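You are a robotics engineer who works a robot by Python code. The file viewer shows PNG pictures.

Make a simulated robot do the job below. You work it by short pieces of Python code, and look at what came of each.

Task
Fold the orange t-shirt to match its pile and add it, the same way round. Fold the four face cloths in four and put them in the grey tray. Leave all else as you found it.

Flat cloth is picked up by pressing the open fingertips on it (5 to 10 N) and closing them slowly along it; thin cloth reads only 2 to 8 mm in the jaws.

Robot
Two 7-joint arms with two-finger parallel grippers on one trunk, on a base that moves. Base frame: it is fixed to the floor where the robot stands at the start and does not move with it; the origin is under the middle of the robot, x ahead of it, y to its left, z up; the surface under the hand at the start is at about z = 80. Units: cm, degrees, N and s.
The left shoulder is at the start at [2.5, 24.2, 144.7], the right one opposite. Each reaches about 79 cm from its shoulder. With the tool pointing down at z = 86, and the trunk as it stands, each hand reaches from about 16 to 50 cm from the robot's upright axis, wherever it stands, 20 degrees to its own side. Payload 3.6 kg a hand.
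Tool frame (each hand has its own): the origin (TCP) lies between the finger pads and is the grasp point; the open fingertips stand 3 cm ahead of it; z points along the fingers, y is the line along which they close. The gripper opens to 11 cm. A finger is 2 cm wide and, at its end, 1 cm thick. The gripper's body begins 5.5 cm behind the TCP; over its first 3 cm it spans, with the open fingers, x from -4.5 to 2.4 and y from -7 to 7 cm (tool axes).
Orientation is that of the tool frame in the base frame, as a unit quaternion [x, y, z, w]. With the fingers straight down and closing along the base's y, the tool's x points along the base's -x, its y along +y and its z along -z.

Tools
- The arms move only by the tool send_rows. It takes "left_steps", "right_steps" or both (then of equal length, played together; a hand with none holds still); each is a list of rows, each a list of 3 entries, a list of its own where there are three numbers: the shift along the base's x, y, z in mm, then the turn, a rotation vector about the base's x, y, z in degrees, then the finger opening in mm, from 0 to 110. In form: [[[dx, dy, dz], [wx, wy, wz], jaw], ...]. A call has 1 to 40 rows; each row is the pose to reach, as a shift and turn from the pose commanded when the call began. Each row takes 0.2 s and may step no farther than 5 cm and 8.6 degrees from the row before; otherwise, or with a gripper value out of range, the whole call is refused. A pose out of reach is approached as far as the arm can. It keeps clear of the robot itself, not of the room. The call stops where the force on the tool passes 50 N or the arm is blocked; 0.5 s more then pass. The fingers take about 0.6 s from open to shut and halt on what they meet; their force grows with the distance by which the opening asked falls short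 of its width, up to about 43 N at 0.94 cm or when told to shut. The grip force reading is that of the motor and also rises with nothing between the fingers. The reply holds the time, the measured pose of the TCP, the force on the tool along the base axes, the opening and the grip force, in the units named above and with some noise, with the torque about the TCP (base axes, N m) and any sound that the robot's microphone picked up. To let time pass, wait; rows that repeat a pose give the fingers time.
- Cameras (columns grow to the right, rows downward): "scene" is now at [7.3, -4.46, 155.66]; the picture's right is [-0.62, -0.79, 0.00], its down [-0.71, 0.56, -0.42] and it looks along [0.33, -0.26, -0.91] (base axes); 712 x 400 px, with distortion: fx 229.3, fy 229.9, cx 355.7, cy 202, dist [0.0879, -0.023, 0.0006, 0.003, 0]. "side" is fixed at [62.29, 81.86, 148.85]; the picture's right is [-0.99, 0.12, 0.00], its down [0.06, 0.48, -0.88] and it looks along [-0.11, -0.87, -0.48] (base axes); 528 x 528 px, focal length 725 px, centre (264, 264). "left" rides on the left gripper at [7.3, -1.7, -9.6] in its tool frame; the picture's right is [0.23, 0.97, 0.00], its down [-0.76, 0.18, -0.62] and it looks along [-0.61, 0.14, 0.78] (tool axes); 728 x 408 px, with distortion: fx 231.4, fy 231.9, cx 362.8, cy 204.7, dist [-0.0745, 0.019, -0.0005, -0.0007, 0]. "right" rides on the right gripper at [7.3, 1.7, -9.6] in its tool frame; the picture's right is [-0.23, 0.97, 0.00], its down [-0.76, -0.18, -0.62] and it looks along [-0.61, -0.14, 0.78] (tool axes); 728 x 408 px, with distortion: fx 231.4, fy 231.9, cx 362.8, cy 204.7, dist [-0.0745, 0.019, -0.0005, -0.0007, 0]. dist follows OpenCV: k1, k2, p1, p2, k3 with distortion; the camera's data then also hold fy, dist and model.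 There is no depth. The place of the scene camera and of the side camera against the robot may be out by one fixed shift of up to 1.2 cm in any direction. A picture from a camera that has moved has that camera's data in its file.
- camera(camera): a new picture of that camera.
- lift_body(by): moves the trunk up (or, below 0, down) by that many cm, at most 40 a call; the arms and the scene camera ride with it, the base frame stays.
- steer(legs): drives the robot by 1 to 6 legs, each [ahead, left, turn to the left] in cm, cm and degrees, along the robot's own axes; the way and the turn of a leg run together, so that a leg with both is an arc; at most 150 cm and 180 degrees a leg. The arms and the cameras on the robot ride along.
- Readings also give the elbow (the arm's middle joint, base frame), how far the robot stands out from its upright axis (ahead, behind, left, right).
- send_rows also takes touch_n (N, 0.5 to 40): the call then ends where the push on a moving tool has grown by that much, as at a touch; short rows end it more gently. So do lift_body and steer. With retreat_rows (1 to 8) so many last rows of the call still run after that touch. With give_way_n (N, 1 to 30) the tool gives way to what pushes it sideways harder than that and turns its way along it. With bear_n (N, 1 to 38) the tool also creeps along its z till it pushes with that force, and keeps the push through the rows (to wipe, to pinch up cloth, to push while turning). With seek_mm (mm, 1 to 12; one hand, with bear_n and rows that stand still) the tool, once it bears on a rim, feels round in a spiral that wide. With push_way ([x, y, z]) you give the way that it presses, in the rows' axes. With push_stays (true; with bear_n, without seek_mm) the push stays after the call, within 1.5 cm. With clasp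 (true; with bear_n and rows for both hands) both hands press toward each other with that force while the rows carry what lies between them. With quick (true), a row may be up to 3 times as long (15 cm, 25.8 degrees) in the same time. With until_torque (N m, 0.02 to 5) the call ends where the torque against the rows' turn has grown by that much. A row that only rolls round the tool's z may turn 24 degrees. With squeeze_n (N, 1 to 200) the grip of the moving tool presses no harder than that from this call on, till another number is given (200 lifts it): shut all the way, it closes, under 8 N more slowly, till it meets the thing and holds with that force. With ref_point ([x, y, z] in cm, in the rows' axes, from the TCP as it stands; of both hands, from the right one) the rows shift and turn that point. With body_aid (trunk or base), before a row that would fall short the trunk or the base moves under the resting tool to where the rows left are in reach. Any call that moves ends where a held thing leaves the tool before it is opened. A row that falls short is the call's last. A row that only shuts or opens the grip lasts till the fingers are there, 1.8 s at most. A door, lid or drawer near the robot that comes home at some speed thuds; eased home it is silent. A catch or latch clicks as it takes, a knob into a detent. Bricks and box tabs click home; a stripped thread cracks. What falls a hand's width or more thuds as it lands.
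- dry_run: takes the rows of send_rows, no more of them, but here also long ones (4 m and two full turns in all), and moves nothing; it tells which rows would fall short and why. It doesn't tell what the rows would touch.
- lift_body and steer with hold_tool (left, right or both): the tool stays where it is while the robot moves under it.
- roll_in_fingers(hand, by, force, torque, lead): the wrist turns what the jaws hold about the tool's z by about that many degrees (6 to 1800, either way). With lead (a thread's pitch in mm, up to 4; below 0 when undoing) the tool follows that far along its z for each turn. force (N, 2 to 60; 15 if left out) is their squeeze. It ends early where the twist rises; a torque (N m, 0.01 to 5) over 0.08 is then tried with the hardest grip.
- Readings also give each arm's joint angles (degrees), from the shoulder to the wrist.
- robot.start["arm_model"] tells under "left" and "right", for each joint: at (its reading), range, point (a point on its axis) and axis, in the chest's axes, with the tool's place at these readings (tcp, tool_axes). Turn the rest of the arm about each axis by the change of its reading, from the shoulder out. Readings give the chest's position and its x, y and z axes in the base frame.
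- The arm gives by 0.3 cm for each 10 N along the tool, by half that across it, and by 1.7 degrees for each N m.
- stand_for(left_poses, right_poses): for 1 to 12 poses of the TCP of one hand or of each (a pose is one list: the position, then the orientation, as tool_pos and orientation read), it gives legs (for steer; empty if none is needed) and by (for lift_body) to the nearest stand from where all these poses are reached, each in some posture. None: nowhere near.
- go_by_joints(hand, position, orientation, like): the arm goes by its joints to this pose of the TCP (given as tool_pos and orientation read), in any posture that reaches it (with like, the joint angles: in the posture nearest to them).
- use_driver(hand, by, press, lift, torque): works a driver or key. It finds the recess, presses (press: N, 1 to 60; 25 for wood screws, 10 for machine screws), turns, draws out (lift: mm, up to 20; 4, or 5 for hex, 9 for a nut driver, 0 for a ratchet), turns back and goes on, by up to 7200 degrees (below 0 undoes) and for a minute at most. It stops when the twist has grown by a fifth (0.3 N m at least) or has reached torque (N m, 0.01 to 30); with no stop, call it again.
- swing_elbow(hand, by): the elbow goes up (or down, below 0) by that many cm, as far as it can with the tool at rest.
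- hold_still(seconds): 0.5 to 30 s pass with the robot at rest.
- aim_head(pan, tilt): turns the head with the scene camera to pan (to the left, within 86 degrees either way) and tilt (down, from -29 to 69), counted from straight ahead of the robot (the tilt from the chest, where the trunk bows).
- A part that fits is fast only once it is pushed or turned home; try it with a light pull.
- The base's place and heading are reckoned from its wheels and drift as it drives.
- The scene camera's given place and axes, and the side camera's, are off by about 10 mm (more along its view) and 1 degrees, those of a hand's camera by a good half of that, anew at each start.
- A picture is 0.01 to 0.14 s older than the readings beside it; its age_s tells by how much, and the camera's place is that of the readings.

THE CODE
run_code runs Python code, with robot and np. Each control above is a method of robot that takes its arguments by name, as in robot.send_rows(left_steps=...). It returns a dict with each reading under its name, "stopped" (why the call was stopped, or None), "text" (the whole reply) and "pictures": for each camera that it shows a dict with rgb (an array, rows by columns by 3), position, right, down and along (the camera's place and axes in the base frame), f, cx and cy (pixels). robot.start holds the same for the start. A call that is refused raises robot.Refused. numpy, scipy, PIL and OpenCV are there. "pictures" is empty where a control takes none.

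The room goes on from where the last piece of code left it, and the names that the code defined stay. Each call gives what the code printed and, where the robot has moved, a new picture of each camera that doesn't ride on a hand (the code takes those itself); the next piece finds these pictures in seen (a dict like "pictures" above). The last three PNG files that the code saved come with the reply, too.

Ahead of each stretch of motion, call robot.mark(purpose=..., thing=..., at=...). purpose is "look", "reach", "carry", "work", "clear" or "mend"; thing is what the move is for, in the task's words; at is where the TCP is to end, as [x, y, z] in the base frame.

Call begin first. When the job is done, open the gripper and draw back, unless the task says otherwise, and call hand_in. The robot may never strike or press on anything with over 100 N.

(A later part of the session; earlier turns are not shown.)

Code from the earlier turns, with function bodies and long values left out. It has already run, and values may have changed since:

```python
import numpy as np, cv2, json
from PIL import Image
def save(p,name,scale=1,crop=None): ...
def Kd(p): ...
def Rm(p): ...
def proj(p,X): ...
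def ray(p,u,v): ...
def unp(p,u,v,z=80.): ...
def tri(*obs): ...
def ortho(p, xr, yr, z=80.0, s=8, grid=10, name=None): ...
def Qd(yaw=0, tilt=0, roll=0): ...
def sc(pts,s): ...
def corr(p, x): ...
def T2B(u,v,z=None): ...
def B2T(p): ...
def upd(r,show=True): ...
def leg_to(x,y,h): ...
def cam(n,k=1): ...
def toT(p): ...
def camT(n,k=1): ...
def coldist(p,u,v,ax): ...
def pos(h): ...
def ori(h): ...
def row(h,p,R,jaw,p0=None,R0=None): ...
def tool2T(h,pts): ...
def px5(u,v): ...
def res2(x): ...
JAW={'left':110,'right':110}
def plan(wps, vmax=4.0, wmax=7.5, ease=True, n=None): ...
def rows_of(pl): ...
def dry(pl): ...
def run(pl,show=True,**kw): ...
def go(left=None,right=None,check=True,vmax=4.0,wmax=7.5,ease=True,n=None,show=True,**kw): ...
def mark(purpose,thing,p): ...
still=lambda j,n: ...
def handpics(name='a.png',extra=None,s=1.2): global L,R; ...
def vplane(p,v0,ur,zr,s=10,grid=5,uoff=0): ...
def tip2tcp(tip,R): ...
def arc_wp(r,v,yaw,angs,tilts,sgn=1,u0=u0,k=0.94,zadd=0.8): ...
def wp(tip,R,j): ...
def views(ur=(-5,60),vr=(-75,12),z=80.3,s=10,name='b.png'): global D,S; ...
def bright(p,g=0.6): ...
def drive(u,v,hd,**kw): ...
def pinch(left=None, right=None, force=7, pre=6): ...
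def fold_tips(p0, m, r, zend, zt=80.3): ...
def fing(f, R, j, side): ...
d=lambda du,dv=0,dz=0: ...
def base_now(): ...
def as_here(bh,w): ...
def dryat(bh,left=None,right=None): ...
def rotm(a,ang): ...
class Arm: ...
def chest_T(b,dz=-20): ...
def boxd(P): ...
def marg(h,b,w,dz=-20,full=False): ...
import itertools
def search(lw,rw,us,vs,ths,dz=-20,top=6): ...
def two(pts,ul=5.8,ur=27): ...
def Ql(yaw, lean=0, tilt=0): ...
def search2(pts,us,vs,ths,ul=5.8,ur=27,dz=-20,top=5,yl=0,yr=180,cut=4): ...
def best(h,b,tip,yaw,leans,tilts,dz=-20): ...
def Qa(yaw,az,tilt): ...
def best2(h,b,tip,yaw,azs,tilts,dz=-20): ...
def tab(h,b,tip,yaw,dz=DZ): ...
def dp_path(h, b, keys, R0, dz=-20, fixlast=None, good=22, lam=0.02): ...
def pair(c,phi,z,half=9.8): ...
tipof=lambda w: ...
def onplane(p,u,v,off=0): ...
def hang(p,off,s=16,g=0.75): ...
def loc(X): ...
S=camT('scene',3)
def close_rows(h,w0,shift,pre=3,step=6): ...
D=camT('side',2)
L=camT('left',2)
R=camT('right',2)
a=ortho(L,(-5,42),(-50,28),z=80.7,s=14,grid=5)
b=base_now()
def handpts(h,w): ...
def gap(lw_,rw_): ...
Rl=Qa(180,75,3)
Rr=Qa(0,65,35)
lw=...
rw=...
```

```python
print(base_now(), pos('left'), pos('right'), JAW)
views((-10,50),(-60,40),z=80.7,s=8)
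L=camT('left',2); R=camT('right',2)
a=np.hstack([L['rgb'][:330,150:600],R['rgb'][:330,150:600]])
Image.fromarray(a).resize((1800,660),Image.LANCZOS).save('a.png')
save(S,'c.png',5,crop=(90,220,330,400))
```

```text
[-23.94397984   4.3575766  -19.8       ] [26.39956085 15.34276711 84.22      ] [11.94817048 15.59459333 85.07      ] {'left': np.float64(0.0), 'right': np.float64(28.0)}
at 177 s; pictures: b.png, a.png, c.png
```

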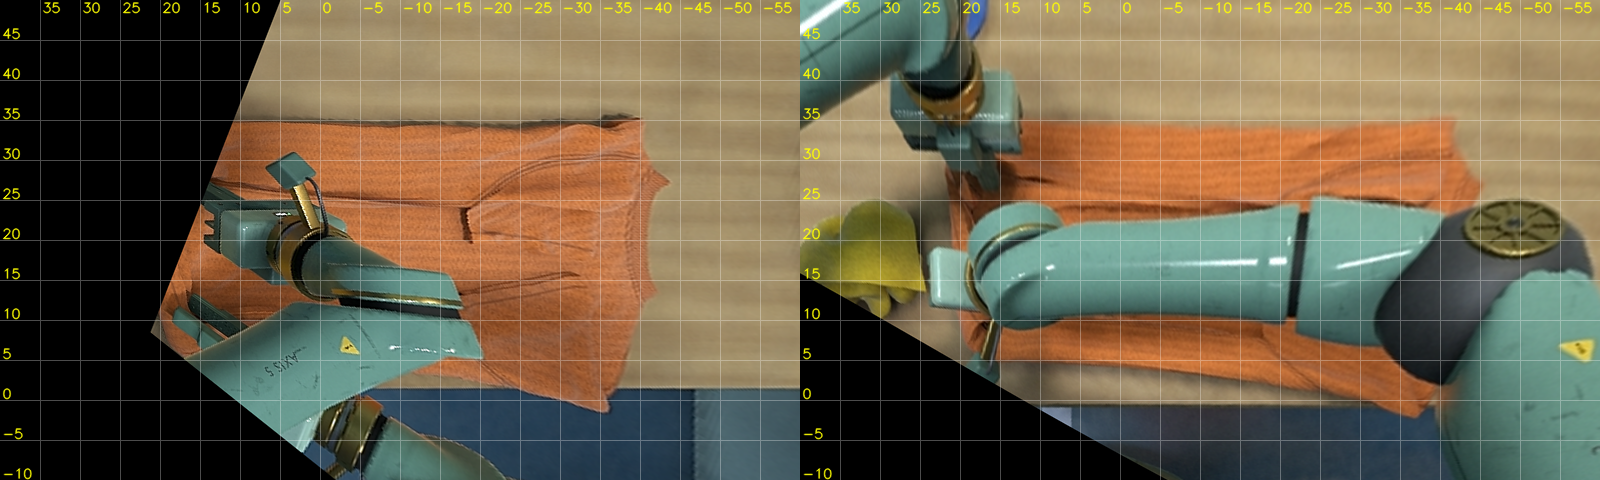

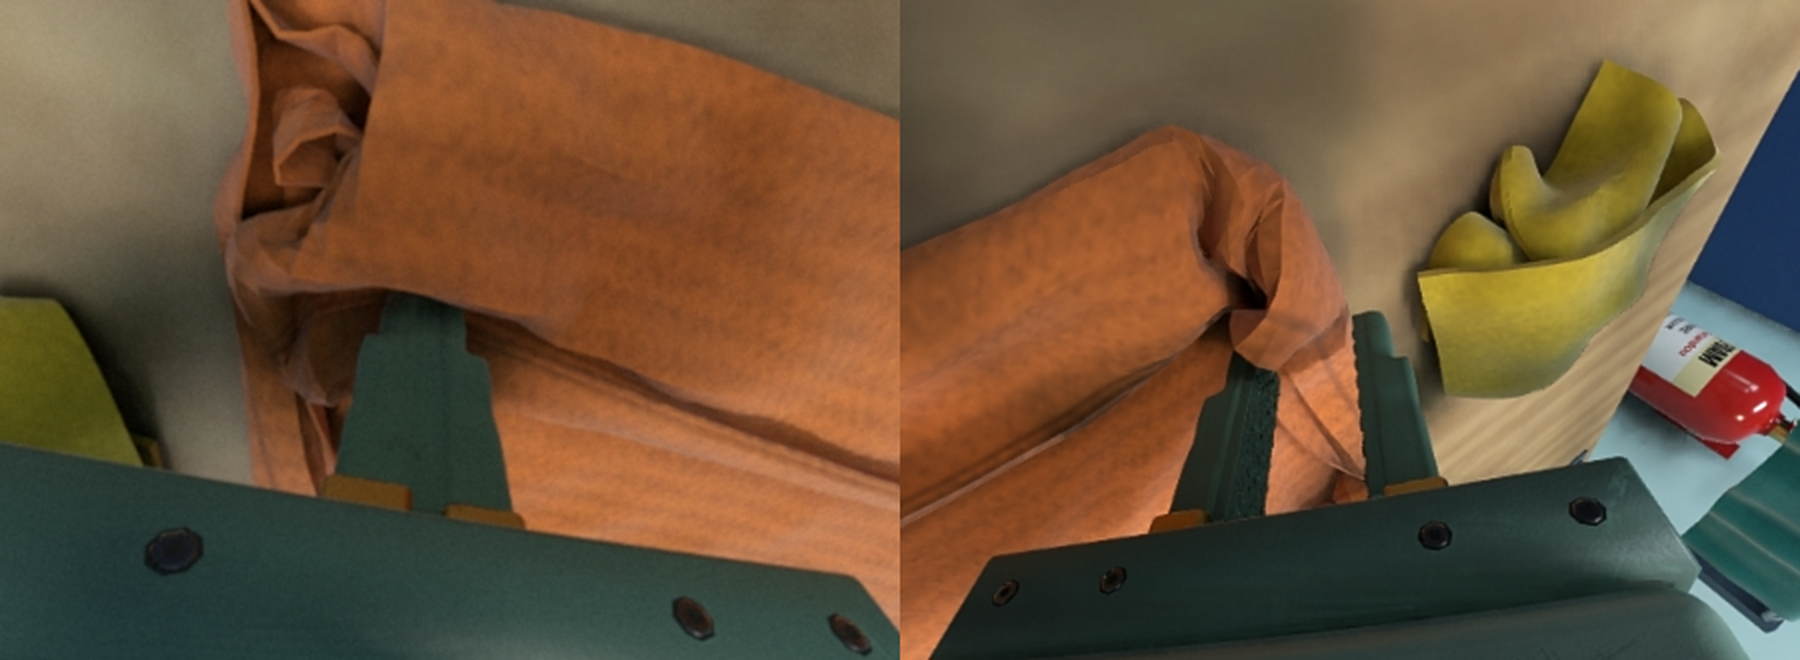

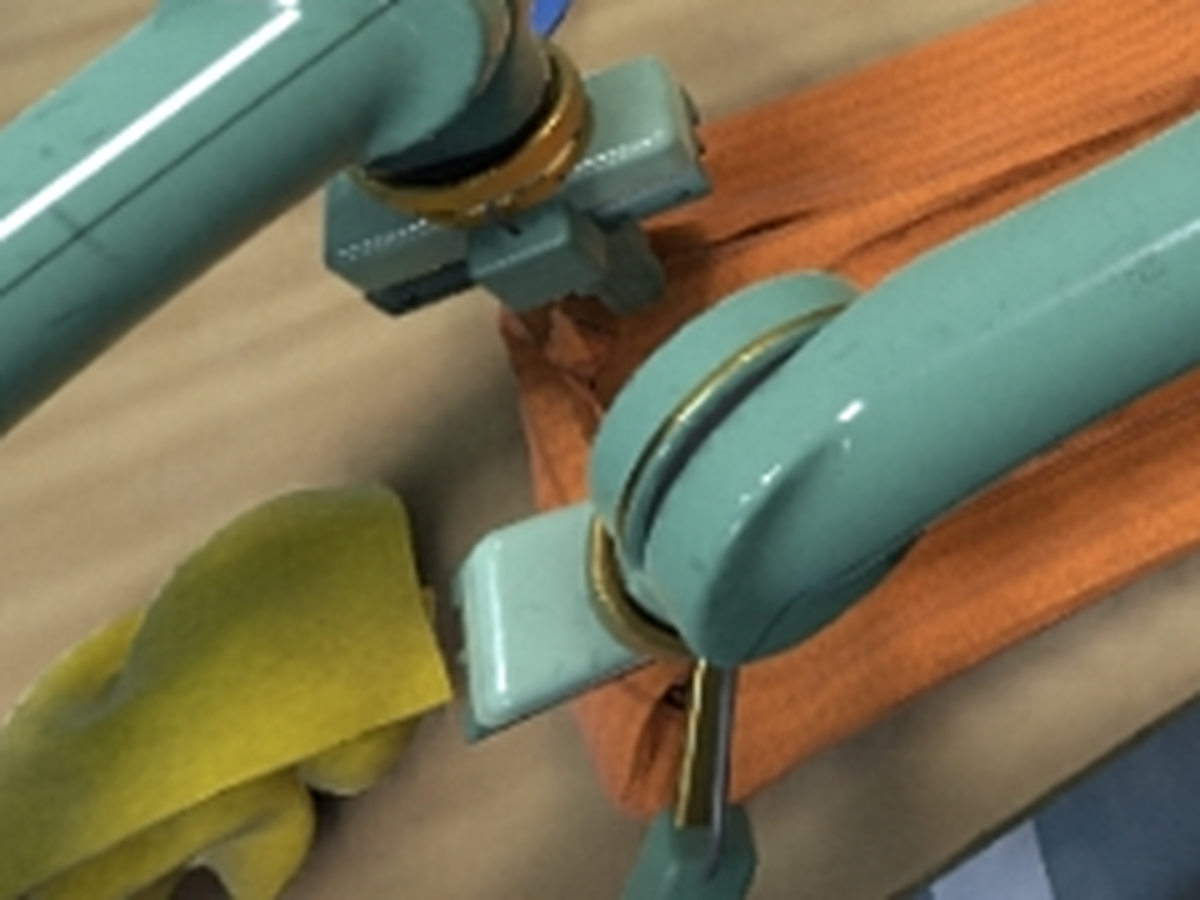

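```python
b=base_now()
Rl=Qa(180,75,3); Rr=Qa(0,65,40)
lw=[wp([26.8,19.5,81.3],Rl,0),wp([27.2,23.5,81.5],Rl,0),wp([27.5,24.8,84.5],Rl,0),wp([28.5,20,93],Rl,0)]
rw=[fing([12.5,19,82.0],Rr,28,-1),fing([12,21.8,82.6],Qa(0,65,43),28,-1),fing([12,22.0,86],Qa(0,65,43),28,-1),fing([12,12,94],Qa(0,65,25),36,-1)]
print([round(gap(a,c),1) for a,c in zip(lw,rw)],[round(marg('right',b,w)) for w in rw],[round(marg('left',b,w)) for w in lw])
mark('mend','orange t-shirt',list(lw[-1][0]))
r=go(left=lw,right=rw,vmax=2.2)
L=camT('left',2); R=camT('right',2)
handpics('a.png')
a=ortho(L,(-5,42),(-50,32),z=80.7,s=12,grid=5); b_=ortho(R,(-5,42),(-50,32),z=80.7,s=12,grid=5)
Image.fromarray(np.vstack([a,b_])).save('b.png')
```

```text
[np.float64(8.3), np.float64(9.2), np.float64(9.5), np.float64(8.9)] [12, 9, 9, 14] [45, 44, 41, 37]
t 179.8 stopped None
  left T [28.53 19.95 96.02] F [-0.8, 1.1, 1.6] w 0.0 g 30.3 elb [ 12.1  42.5 111. ] q [48.5, 52.9, -45.9, 107.0, 110.1, -129.1, -73.2]
  right T [11.4  12.93 97.63] F [-0.3, -0.5, -0.5] w 3.4 g 0.1 elb [  4.2 -22.8 119.6] q [87.2, -9.4, -101.1, 97.0, 88.1, -68.9, 111.4]
  base [-1.32, 4.17, -5.4] [-23.9   4.4] chest [2.47, 4.05, 124.78] [0.991, -0.0902, -0.0985] out [53.0, 29.0, 56.0, 30.0]
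   {"left joints allow a turn about the tool's z of": [110.0, -250.0], "right joints allow a turn about the tool's z of": [60.0, -280.0]}
at 180 s; pictures: scene, side, a.png, b.png
```

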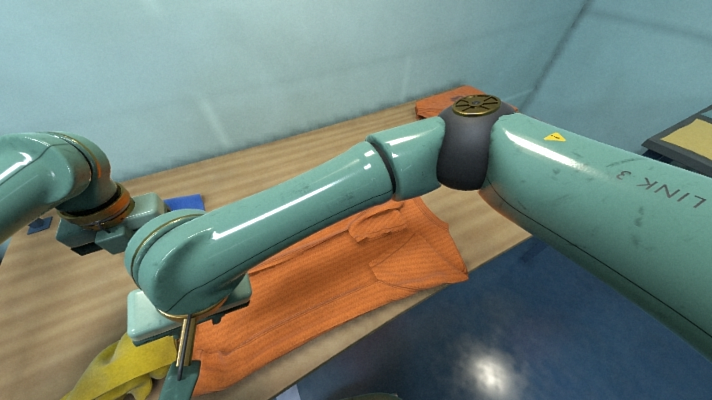

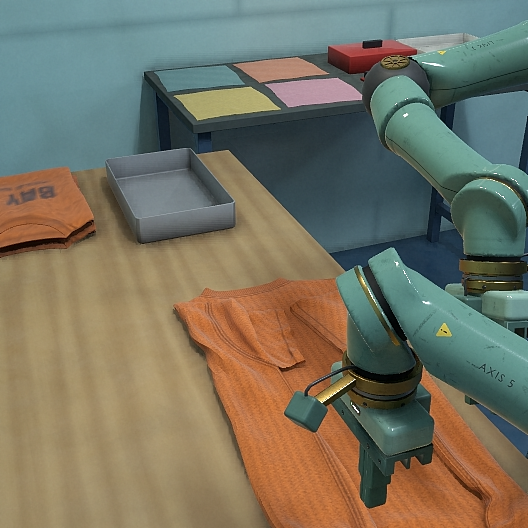

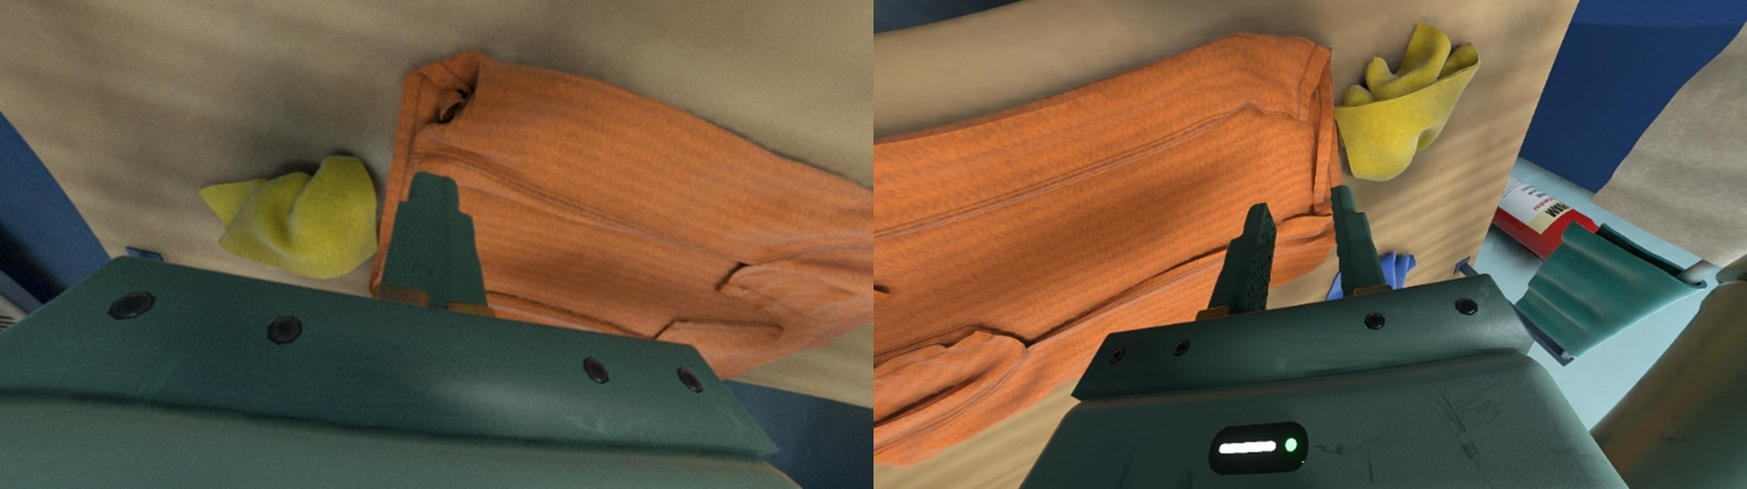

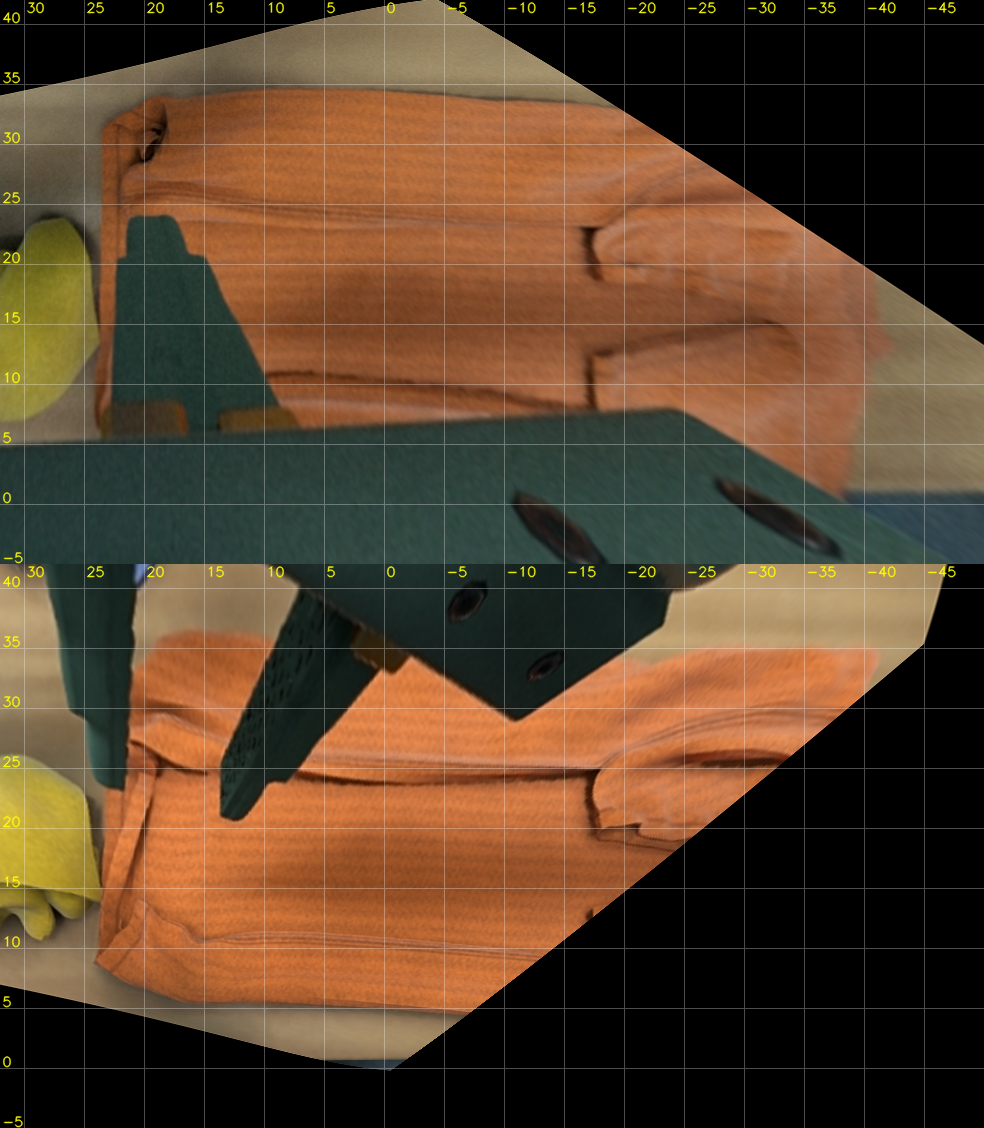

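```python
keys=[(-38,80.3),(-55,83),(-51,91),(-41,103),(-41,103),(-30,96),(-21.5,83)]
res=[]
for bb in itertools.product([-28,-24,-20],[-46,-42,-38,-34,-30],[-30,-20,-10]):
    m=min(min(marg('left',bb,wp([31,v,z],Qd(180),0)),marg('right',bb,wp([9,v,z],Qd(0),0))) for v,z in keys)
    res.append((round(m,1),bb))
res.sort(reverse=True); print(res[:8])
for m,bb in res[:3]:
    print(bb,[(round(marg('left',bb,wp([31,v,z],Qd(180),0))),round(marg('right',bb,wp([9,v,z],Qd(0),0)))) for v,z in keys])
    print(' sleeve L',[round(marg('left',bb,wp(p,Qd(y),0))) for p,y in(([13.5,-34,81],180),([19,-31,85],192),([25,-27,83],205))],' R',[round(marg('right',bb,wp(p,Qd(y),0))) for p,y in(([13.5,-34,81],0),([19,-31,85],12),([25,-27,83],25))])
```

```text
[(np.float64(-3.5), (-20, -38, -10)), (np.float64(-4.2), (-20, -34, -20)), (np.float64(-4.7), (-20, -30, -30)), (np.float64(-4.9), (-28, -34, -30)), (np.float64(-6.6), (-24, -42, -20)), (np.float64(-7.1), (-24, -46, -10)), (np.float64(-8.6), (-24, -34, -20)), (np.float64(-9.4), (-24, -30, -30))]
(-20, -38, -10) [(32, 28), (-3, 24), (17, 18), (40, 21), (40, 21), (48, 12), (53, -4)]
 sleeve L [29, 30, 42]  R [19, 10, -11]
(-20, -34, -20) [(40, 26), (3, 30), (23, 24), (39, 24), (39, 24), (40, 10), (44, -4)]
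 sleeve L [26, 26, 35]  R [16, 6, -3]
(-20, -30, -30) [(47, 23), (7, 39), (28, 32), (39, 27), (39, 27), (34, 8), (37, -5)]
 sleeve L [24, 22, 30]  R [12, 1, -8]
at 180 s; pictures: none, as the robot has not moved
```

```python
keys=[(-38,80.3,0),(-55,83,-15),(-52,91,-10),(-43,103,0),(-36,96,10),(-27.5,83,15)]
res=[]
for bb in itertools.product([-28,-24,-20],[-44,-41,-38,-35,-32],[-30,-20,-10]):
    m=min(min(marg('left',bb,wp([31,v,z],Ql(180,l),0)),marg('right',bb,wp([9,v,z],Ql(0,l),0))) for v,z,l in keys)
    res.append((round(m,1),bb))
res.sort(reverse=True); print(res[:8])
for m,bb in res[:4]:
    print(bb,[(round(marg('left',bb,wp([31,v,z],Ql(180,l),0))),round(marg('right',bb,wp([9,v,z],Ql(0,l),0)))) for v,z,l in keys])
    print(' sleeve L',[round(marg('left',bb,wp(p,Qd(y),0))) for p,y in(([13.5,-34,81],180),([19,-31,85],192),([25,-27,83],205))],' R',[round(marg('right',bb,wp(p,Qd(y),0))) for p,y in(([13.5,-34,81],0),([19,-31,85],12),([25,-27,83],25))])
```

```text
[(np.float64(15.7), (-20, -35, -20)), (np.float64(13.7), (-20, -41, -10)), (np.float64(12.2), (-20, -32, -30)), (np.float64(11.9), (-20, -32, -20)), (np.float64(11.4), (-20, -38, -10)), (np.float64(10.4), (-20, -38, -20)), (np.float64(8.5), (-24, -35, -20)), (np.float64(8.3), (-24, -32, -30))]
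(-20, -35, -20) [(42, 24), (20, 34), (33, 26), (39, 26), (43, 22), (54, 16)]
 sleeve L [25, 25, 34]  R [14, 4, -5]
(-20, -41, -10) [(37, 22), (18, 31), (31, 24), (40, 20), (45, 20), (47, 14)]
 sleeve L [26, 28, 40]  R [13, 4, -7]
(-20, -32, -30) [(51, 20), (28, 37), (41, 33), (39, 27), (43, 22), (47, 12)]
 sleeve L [21, 19, 28]  R [9, -3, -11]
(-20, -32, -20) [(36, 29), (12, 33), (25, 24), (40, 23), (43, 26), (49, 21)]
 sleeve L [29, 28, 37]  R [19, 10, -12]
at 180 s; pictures: none, as the robot has not moved
```

```python
mark('reach','orange t-shirt',[32,-20,96])
r=drive(-20,-35.5,-20)
L=camT('left',2); R=camT('right',2)
a=ortho(L,(-5,42),(-55,5),z=80.7,s=14,grid=5); b_=ortho(R,(-5,42),(-55,5),z=80.7,s=14,grid=5)
Image.fromarray(np.hstack([a,b_])).save('b.png')
handpics('a.png')
```

```text
leg [ 17.3 -36.1  -0.2]
t 182.2 stopped None
  left T [ 32.18 -19.16  96.  ] F [-0.7, 0.6, 1.5] w 0.0 g 30.3 elb [ 15.6   3.5 111. ] q [48.5, 53.0, -45.9, 107.0, 110.1, -129.1, -73.2]
  right T [ 15.04 -26.2   97.59] F [-0.1, -0.7, -0.2] w 3.4 g 0.0 elb [  7.9 -61.7 119.6] q [87.1, -9.4, -101.1, 96.9, 88.1, -68.9, 111.3]
  base [12.15, -32.78, -4.8] [-20.1 -34.8] chest [15.78, -33.02, 124.79] [0.9912, -0.0879, -0.0991] out [53.0, 30.0, 56.0, 30.0]
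at 182 s; pictures: scene, side, b.png, a.png
```

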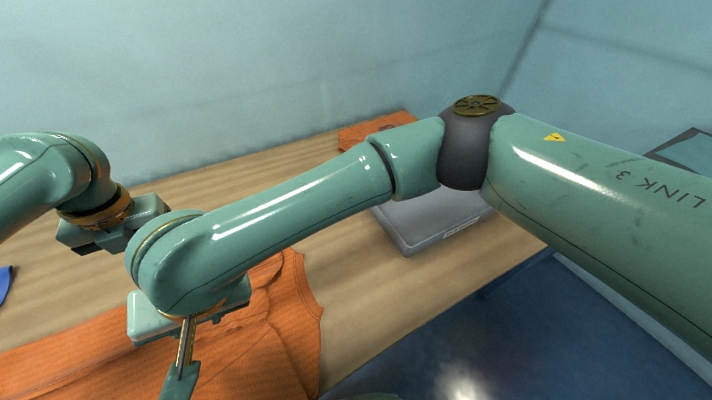

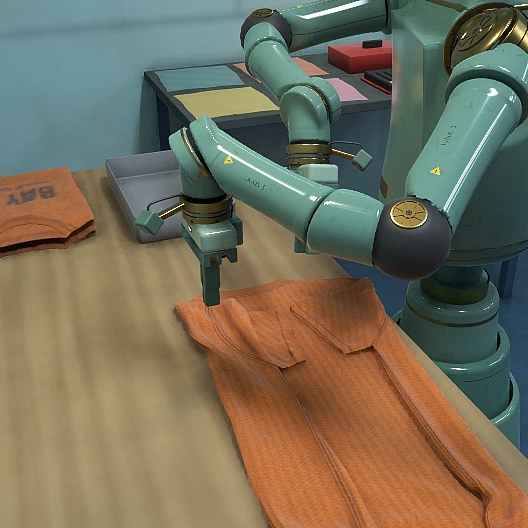

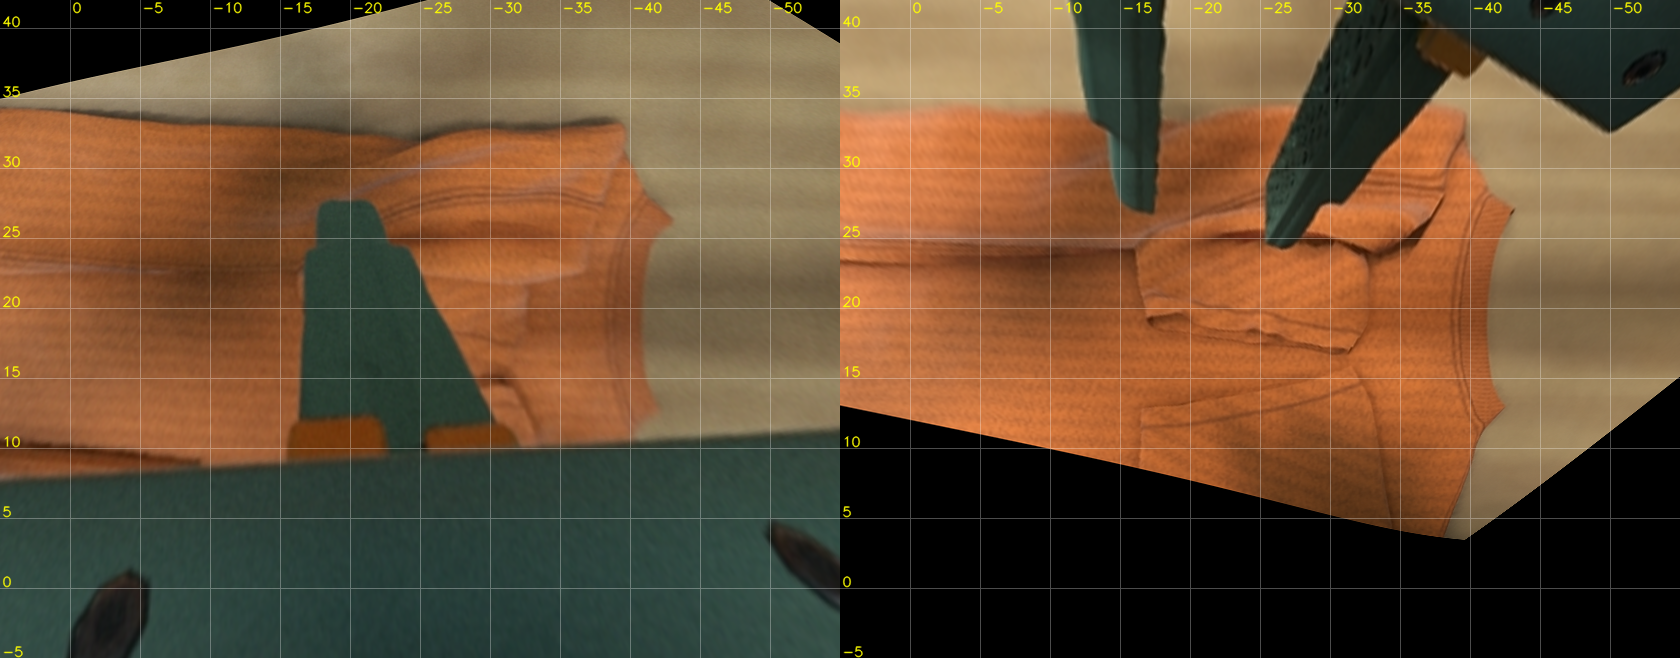

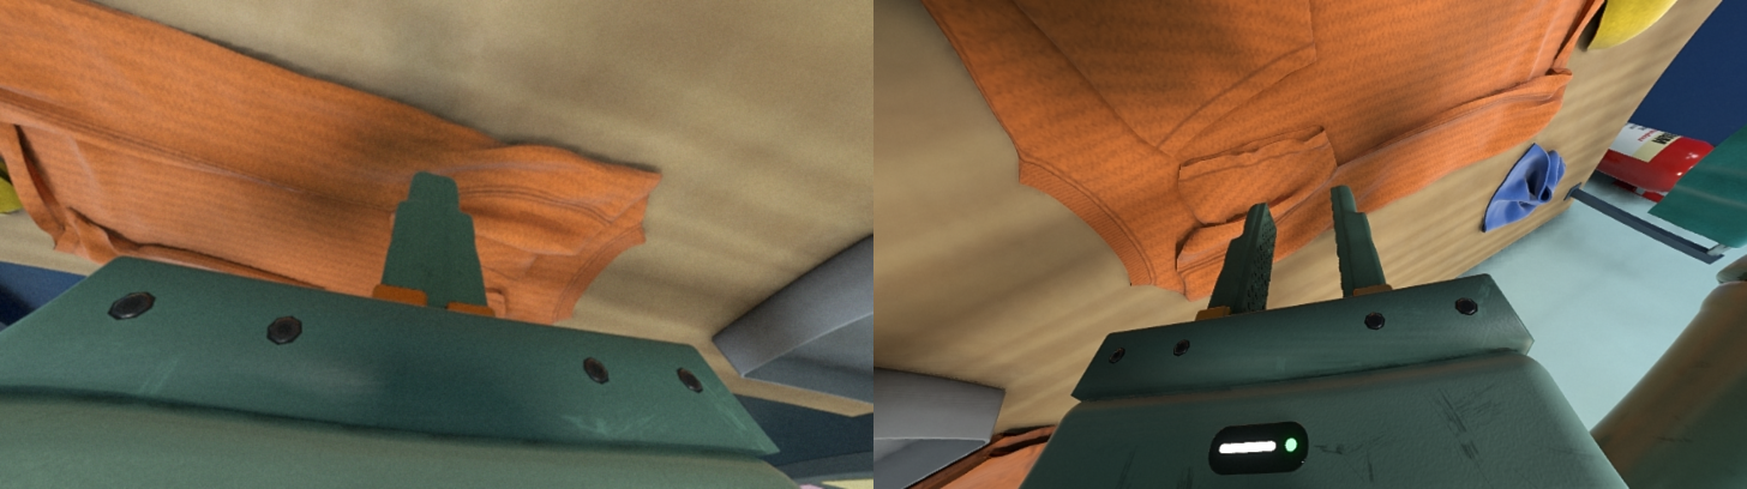

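```python
b=base_now()
n_=np.array([-np.sin(np.radians(14)),np.cos(np.radians(14)),0]); E=np.array([13.4,-32.65,0])
c=E+1.1*n_
rw=[wp(c+[0.5,1,89],Qa(8,65,10),38),wp(c+[0,0,82.6],Qd(14),38)]
lw=[wp([32,-29,94],Qd(180),20),wp([32,-38.5,93],Qd(180),36)]
print([round(gap(a,c_),1) for a,c_ in zip(lw,rw)],[round(marg('right',b,w)) for w in rw],[round(marg('left',b,w)) for w in lw])
for az,t in((45,15),(45,25),(30,25),(60,25),(45,35)):
    w=wp([21.5,-24.7,82.5],Qa(39,az,t),0); print(az,t,round(marg('right',b,w)),round(gap(lw[-1],w),1))
mark('reach','orange t-shirt',list(rw[-1][0]))
r=go(left=lw,right=rw,vmax=3.5)
L=camT('left',2); R=camT('right',2)
a=ortho(L,(-5,42),(-55,-5),z=80.7,s=14,grid=5); b_=ortho(R,(-5,42),(-55,-5),z=80.7,s=14,grid=5)
Image.fromarray(np.hstack([a,b_])).save('b.png')
handpics('a.png')
```

```text
[np.float64(9.7), np.float64(8.2)] [16, 11] [43, 52]
45 15 2 4.5
45 25 9 5.8
30 25 7 6.7
60 25 10 4.8
45 35 15 7.6
t 184.6 stopped None
  left T [ 31.94 -38.39  96.03] F [-0.5, 0.8, 1.3] w 3.73 g 0.0 elb [ 20.6 -12.3 109.4] q [61.7, 23.8, -57.5, 89.2, 105.8, -131.7, -60.1]
  right T [ 13.11 -31.45  85.64] F [-0.2, -0.4, 0.4] w 3.7 g 0.1 elb [  7.  -57.7 115.4] q [79.4, -16.4, -113.5, 80.5, 100.4, -82.2, 92.5]
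  base [12.13, -32.75, -4.8] [-20.1 -34.7] chest [15.72, -32.86, 124.78] [0.9912, -0.0881, -0.0986] out [59.0, 30.0, 42.0, 31.0]
   {"left joints allow a turn about the tool's z of": [120.0, -240.0], "right joints allow a turn about the tool's z of": [80.0, -260.0]}
at 185 s; pictures: scene, side, b.png, a.png
```

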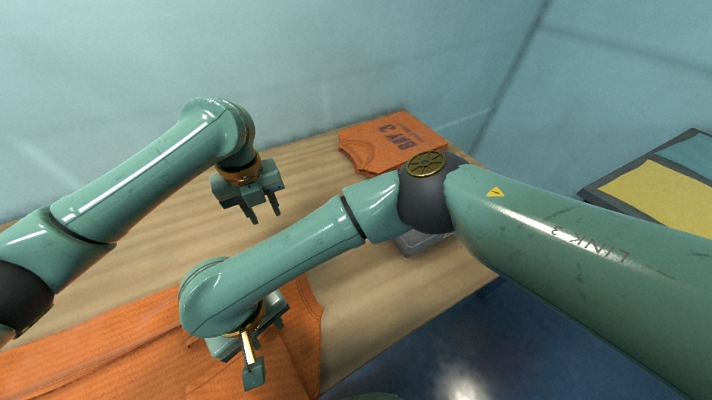

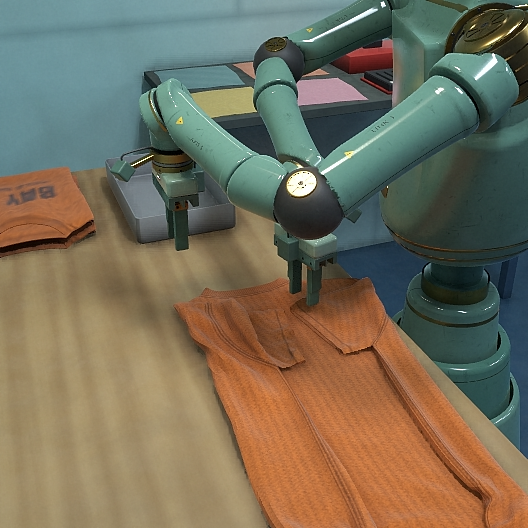

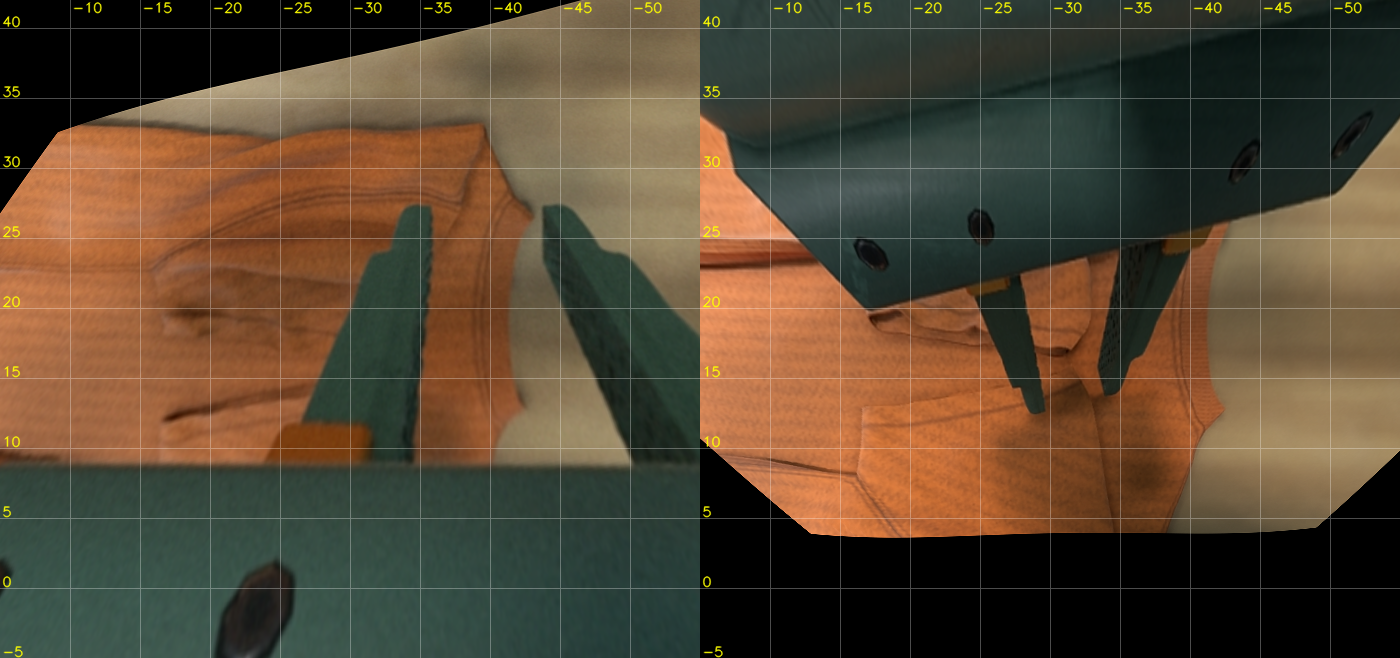

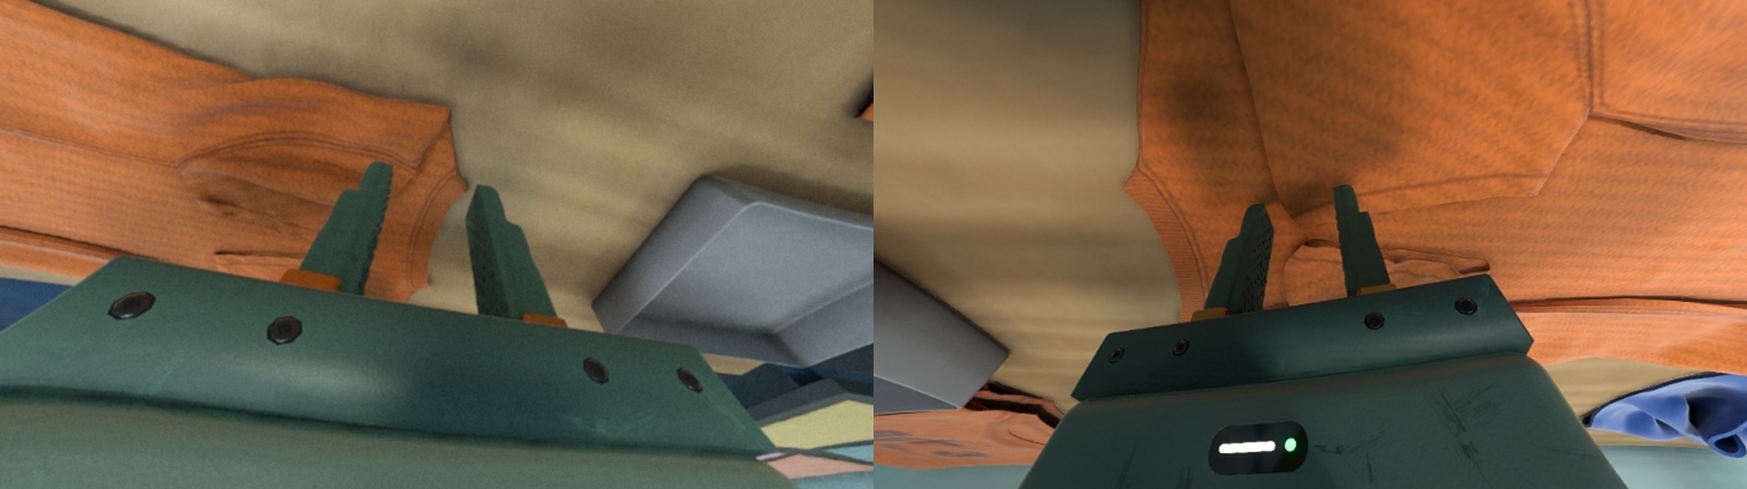

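```python
mark('mend','orange t-shirt',[12.2,-29.9,86])
r=go(right=[(np.array([12.6,-31.7,84.0]),Qd(14),38)],n=3,show=False)
r=pinch(None,(38,list(1.9*n_)),force=4,pre=5)
p=pos('right')
r=go(right=[(p+[0.8,0.4,2.2],Qa(17,45,4),0)],n=4)
L=camT('left',2); R=camT('right',2)
handpics('a.png')
```

```text
t 188.5 stopped None
  left T [ 31.93 -38.38  96.03] F [-0.7, 0.7, 1.5] w 3.73 g 0.2 elb [ 20.6 -12.3 109.4] q [61.6, 23.8, -57.5, 89.2, 105.8, -131.7, -60.1]
  right T [ 12.18 -29.87  83.45] F [1.1, -0.9, 4.2] w 0.25 g 28.6 elb [  6.3 -55.7 113.8] q [75.8, -19.7, -115.4, 76.3, 98.3, -81.5, 93.0]
  base [12.14, -32.75, -4.8] [-20.1 -34.7] chest [15.72, -32.87, 124.78] [0.9912, -0.0881, -0.0985] out [59.0, 30.0, 42.0, 31.0]
   {'left_mean force': [-0.7, 0.75, 1.49], 'right_mean force': [0.64, -1.07, 4.05], "right joints allow a turn about the tool's z of": [80.0, -260.0]}
t 189.6 stopped None
  left T [ 31.95 -38.35  96.02] F [-0.8, 0.8, 1.5] w 3.73 g 0.1 elb [ 20.5 -12.3 109.4] q [61.5, 23.8, -57.4, 89.1, 105.6, -131.6, -60.2]
  right T [ 12.98 -29.48  85.52] F [-0.2, -0.5, 0.2] w 0.25 g 29.3 elb [  6.4 -57.5 113.6] q [75.3, -16.3, -110.5, 81.1, 93.1, -82.9, 92.1]
  base [12.13, -32.75, -4.8] [-20.1 -34.7] chest [15.72, -32.85, 124.86] [0.9913, -0.0881, -0.0981] out [59.0, 30.0, 42.0, 31.0]
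   {"right joints allow a turn about the tool's z of": [80.0, -260.0]}
at 190 s; pictures: scene, side, a.png
```

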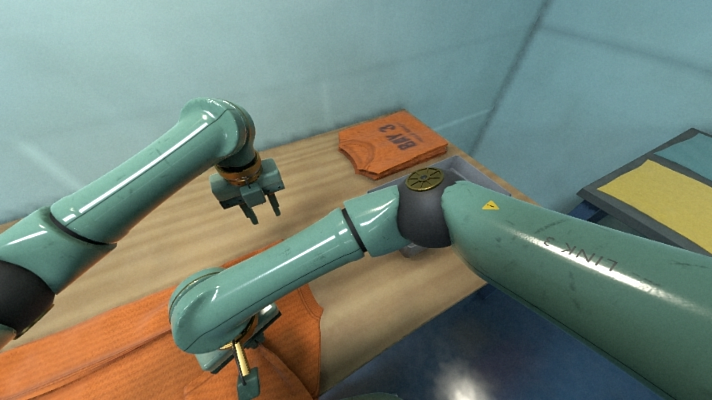

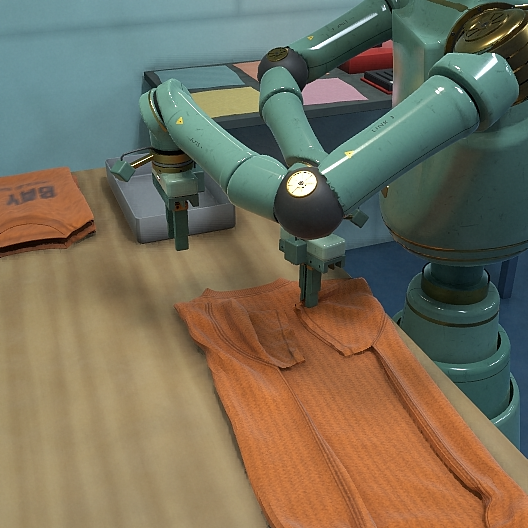

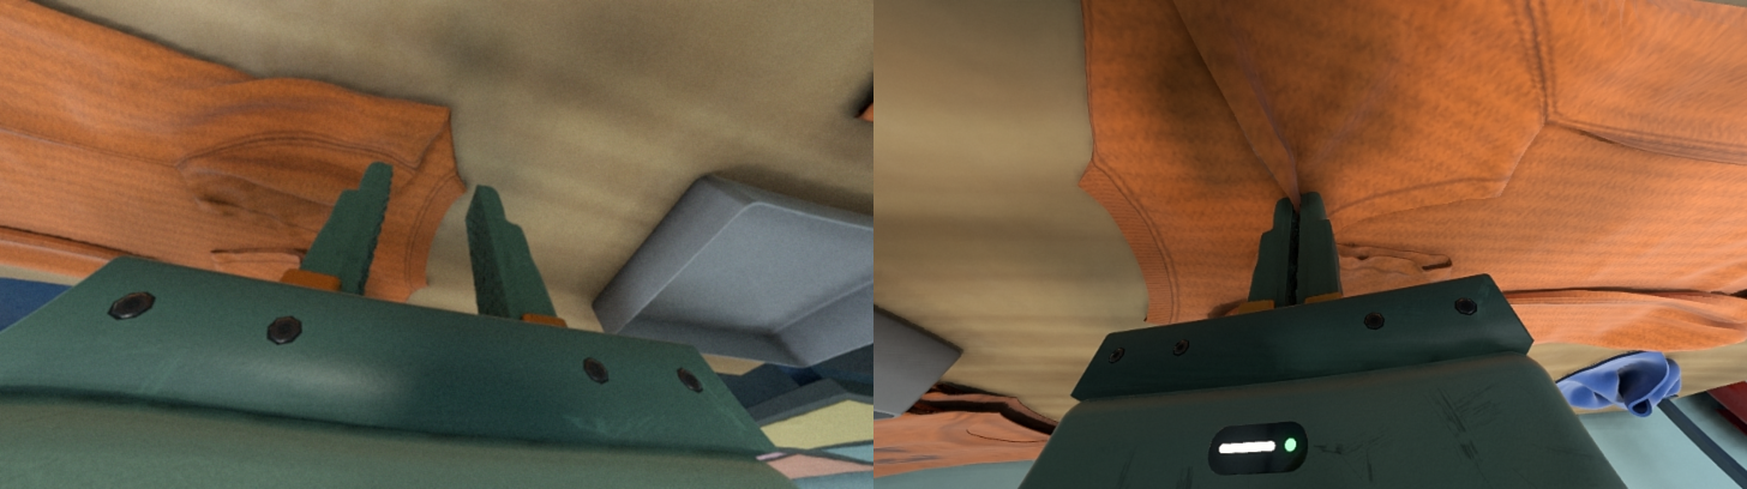

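```python
b=base_now()
rw=[wp([14.5,-28.3,86],Qa(22,45,12),0),wp([17.5,-26.5,87.5],Qa(30,45,22),0),wp([20.3,-25.0,85],Qa(37,45,30),0)]
print([round(marg('right',b,w)) for w in rw],[round(gap((pos('left'),ori('left'),0),w),1) for w in rw])
mark('mend','orange t-shirt',list(rw[-1][0]))
r=go(right=rw,vmax=2.0,wmax=5)
views((-10,45),(-55,30),z=80.7,s=10)
handpics('a.png')
```

```text
[12, 14, 14] [np.float64(8.9), np.float64(7.1), np.float64(6.4)]
t 192.0 stopped None
  left T [ 31.95 -38.38  96.03] F [-0.7, 0.9, 1.4] w 3.73 g 0.0 elb [ 20.5 -12.3 109.4] q [61.6, 23.8, -57.4, 89.1, 105.6, -131.6, -60.2]
  right T [ 19.19 -26.05  87.62] F [-0.4, -0.9, -0.2] w 0.25 g 28.9 elb [  5.8 -59.8 112.1] q [72.5, -11.6, -107.2, 83.3, 63.8, -62.4, 70.9]
  base [12.14, -32.75, -4.8] [-20.1 -34.7] chest [15.72, -32.86, 124.86] [0.9913, -0.0881, -0.0982] out [59.0, 30.0, 42.0, 30.0]
   {"right joints allow a turn about the tool's z of": [120.0, -260.0]}
at 192 s; pictures: scene, side, b.png, a.png
```

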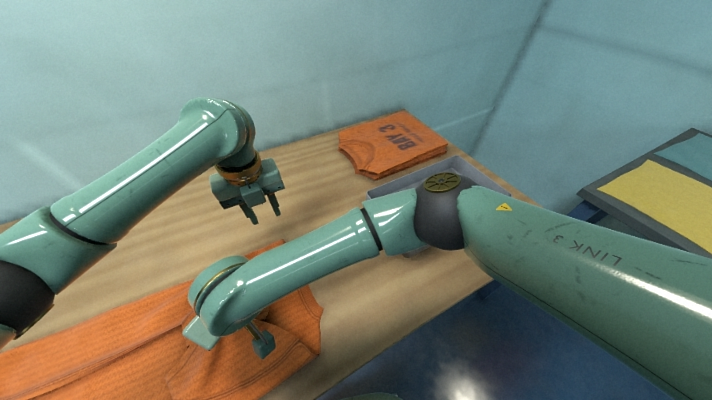

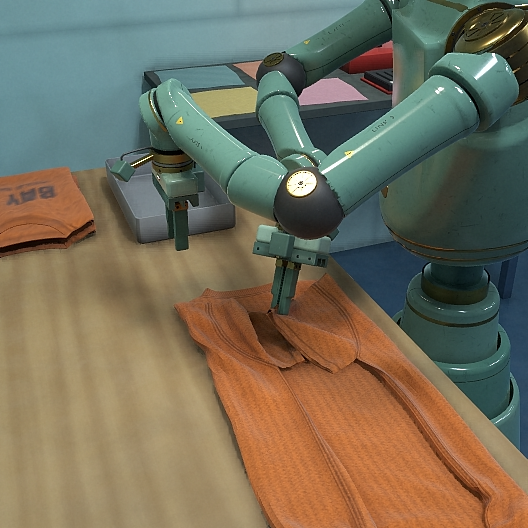

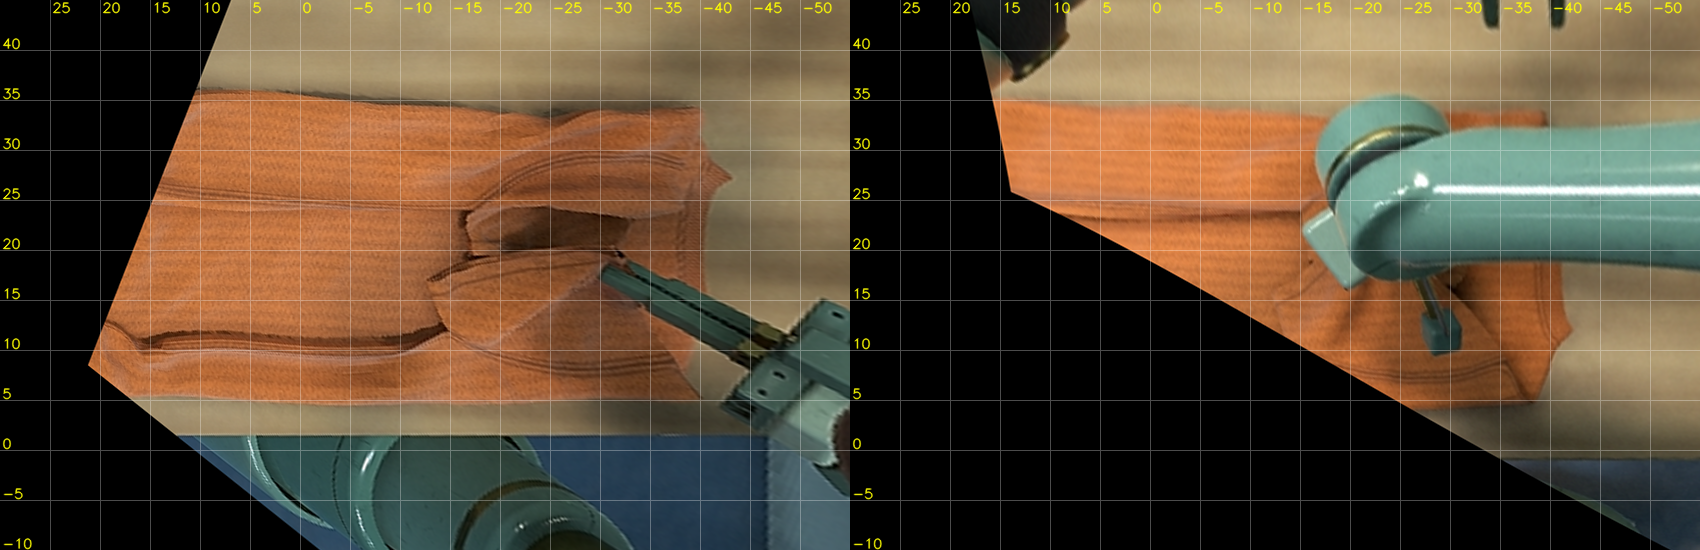

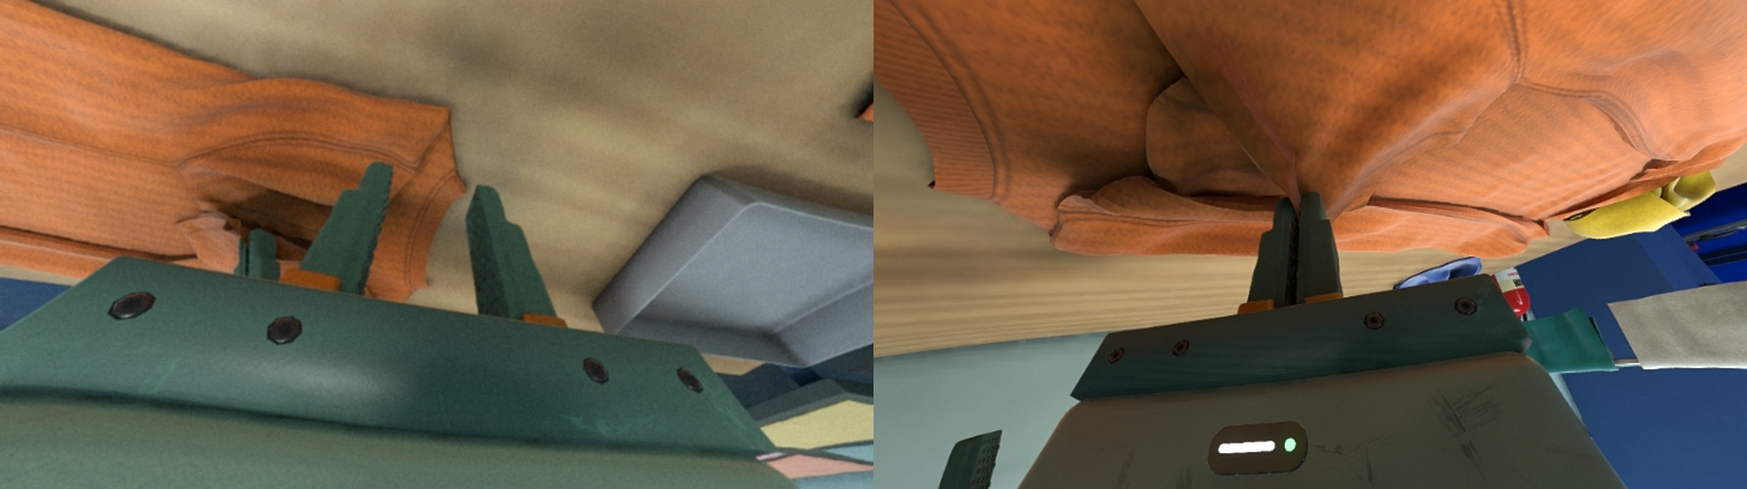

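```python
b=base_now()
Rr=Qa(37,45,33)
w1=wp([23.0,-24.0,82.6],Rr,0)
print(round(marg('right',b,w1)),gap((pos('left'),ori('left'),0),w1))
mark('mend','orange t-shirt',list(w1[0]))
r=go(right=[w1],vmax=1.8,show=False)
r=go(right=[(w1[0]+[0,0,0.3],Rr,24)],n=3,ease=False,show=False)
mark('reach','orange t-shirt',[9,-37,93])
rw=[wp([22,-24.5,86.5],Rr,28),wp([16,-30,91],Qa(20,45,17),32),wp([9,-37,90],Qd(0),36)]
r=go(right=rw,vmax=4)
views((-10,45),(-55,30),z=80.7,s=10)
L=camT('left',2); R=camT('right',2)
a=ortho(L,(-2,42),(-55,-5),z=80.9,s=16,grid=5); b_=ortho(R,(-2,42),(-55,-5),z=80.9,s=16,grid=5)
Image.fromarray(np.hstack([a,b_])).save('c.png')
handpics('a.png')
```

```text
11 6.060413815895366
t 196.8 stopped None
  left T [ 31.95 -38.36  96.02] F [-0.7, 0.8, 1.5] w 3.73 g 0.0 elb [ 20.6 -12.3 109.4] q [61.7, 23.8, -57.5, 89.2, 105.8, -131.7, -60.1]
  right T [  8.98 -36.92  92.94] F [0.0, -0.4, 0.4] w 3.66 g 0.1 elb [  7.6 -64.7 120.1] q [89.0, -4.1, -108.4, 105.8, 104.8, -89.0, 119.3]
  base [12.14, -32.75, -4.8] [-20.1 -34.7] chest [15.74, -32.84, 124.79] [0.9912, -0.0881, -0.0986] out [59.0, 30.0, 42.0, 30.0]
   {"right joints allow a turn about the tool's z of": [70.0, -300.0]}
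at 197 s; pictures: scene, side, b.png, c.png, a.png
```

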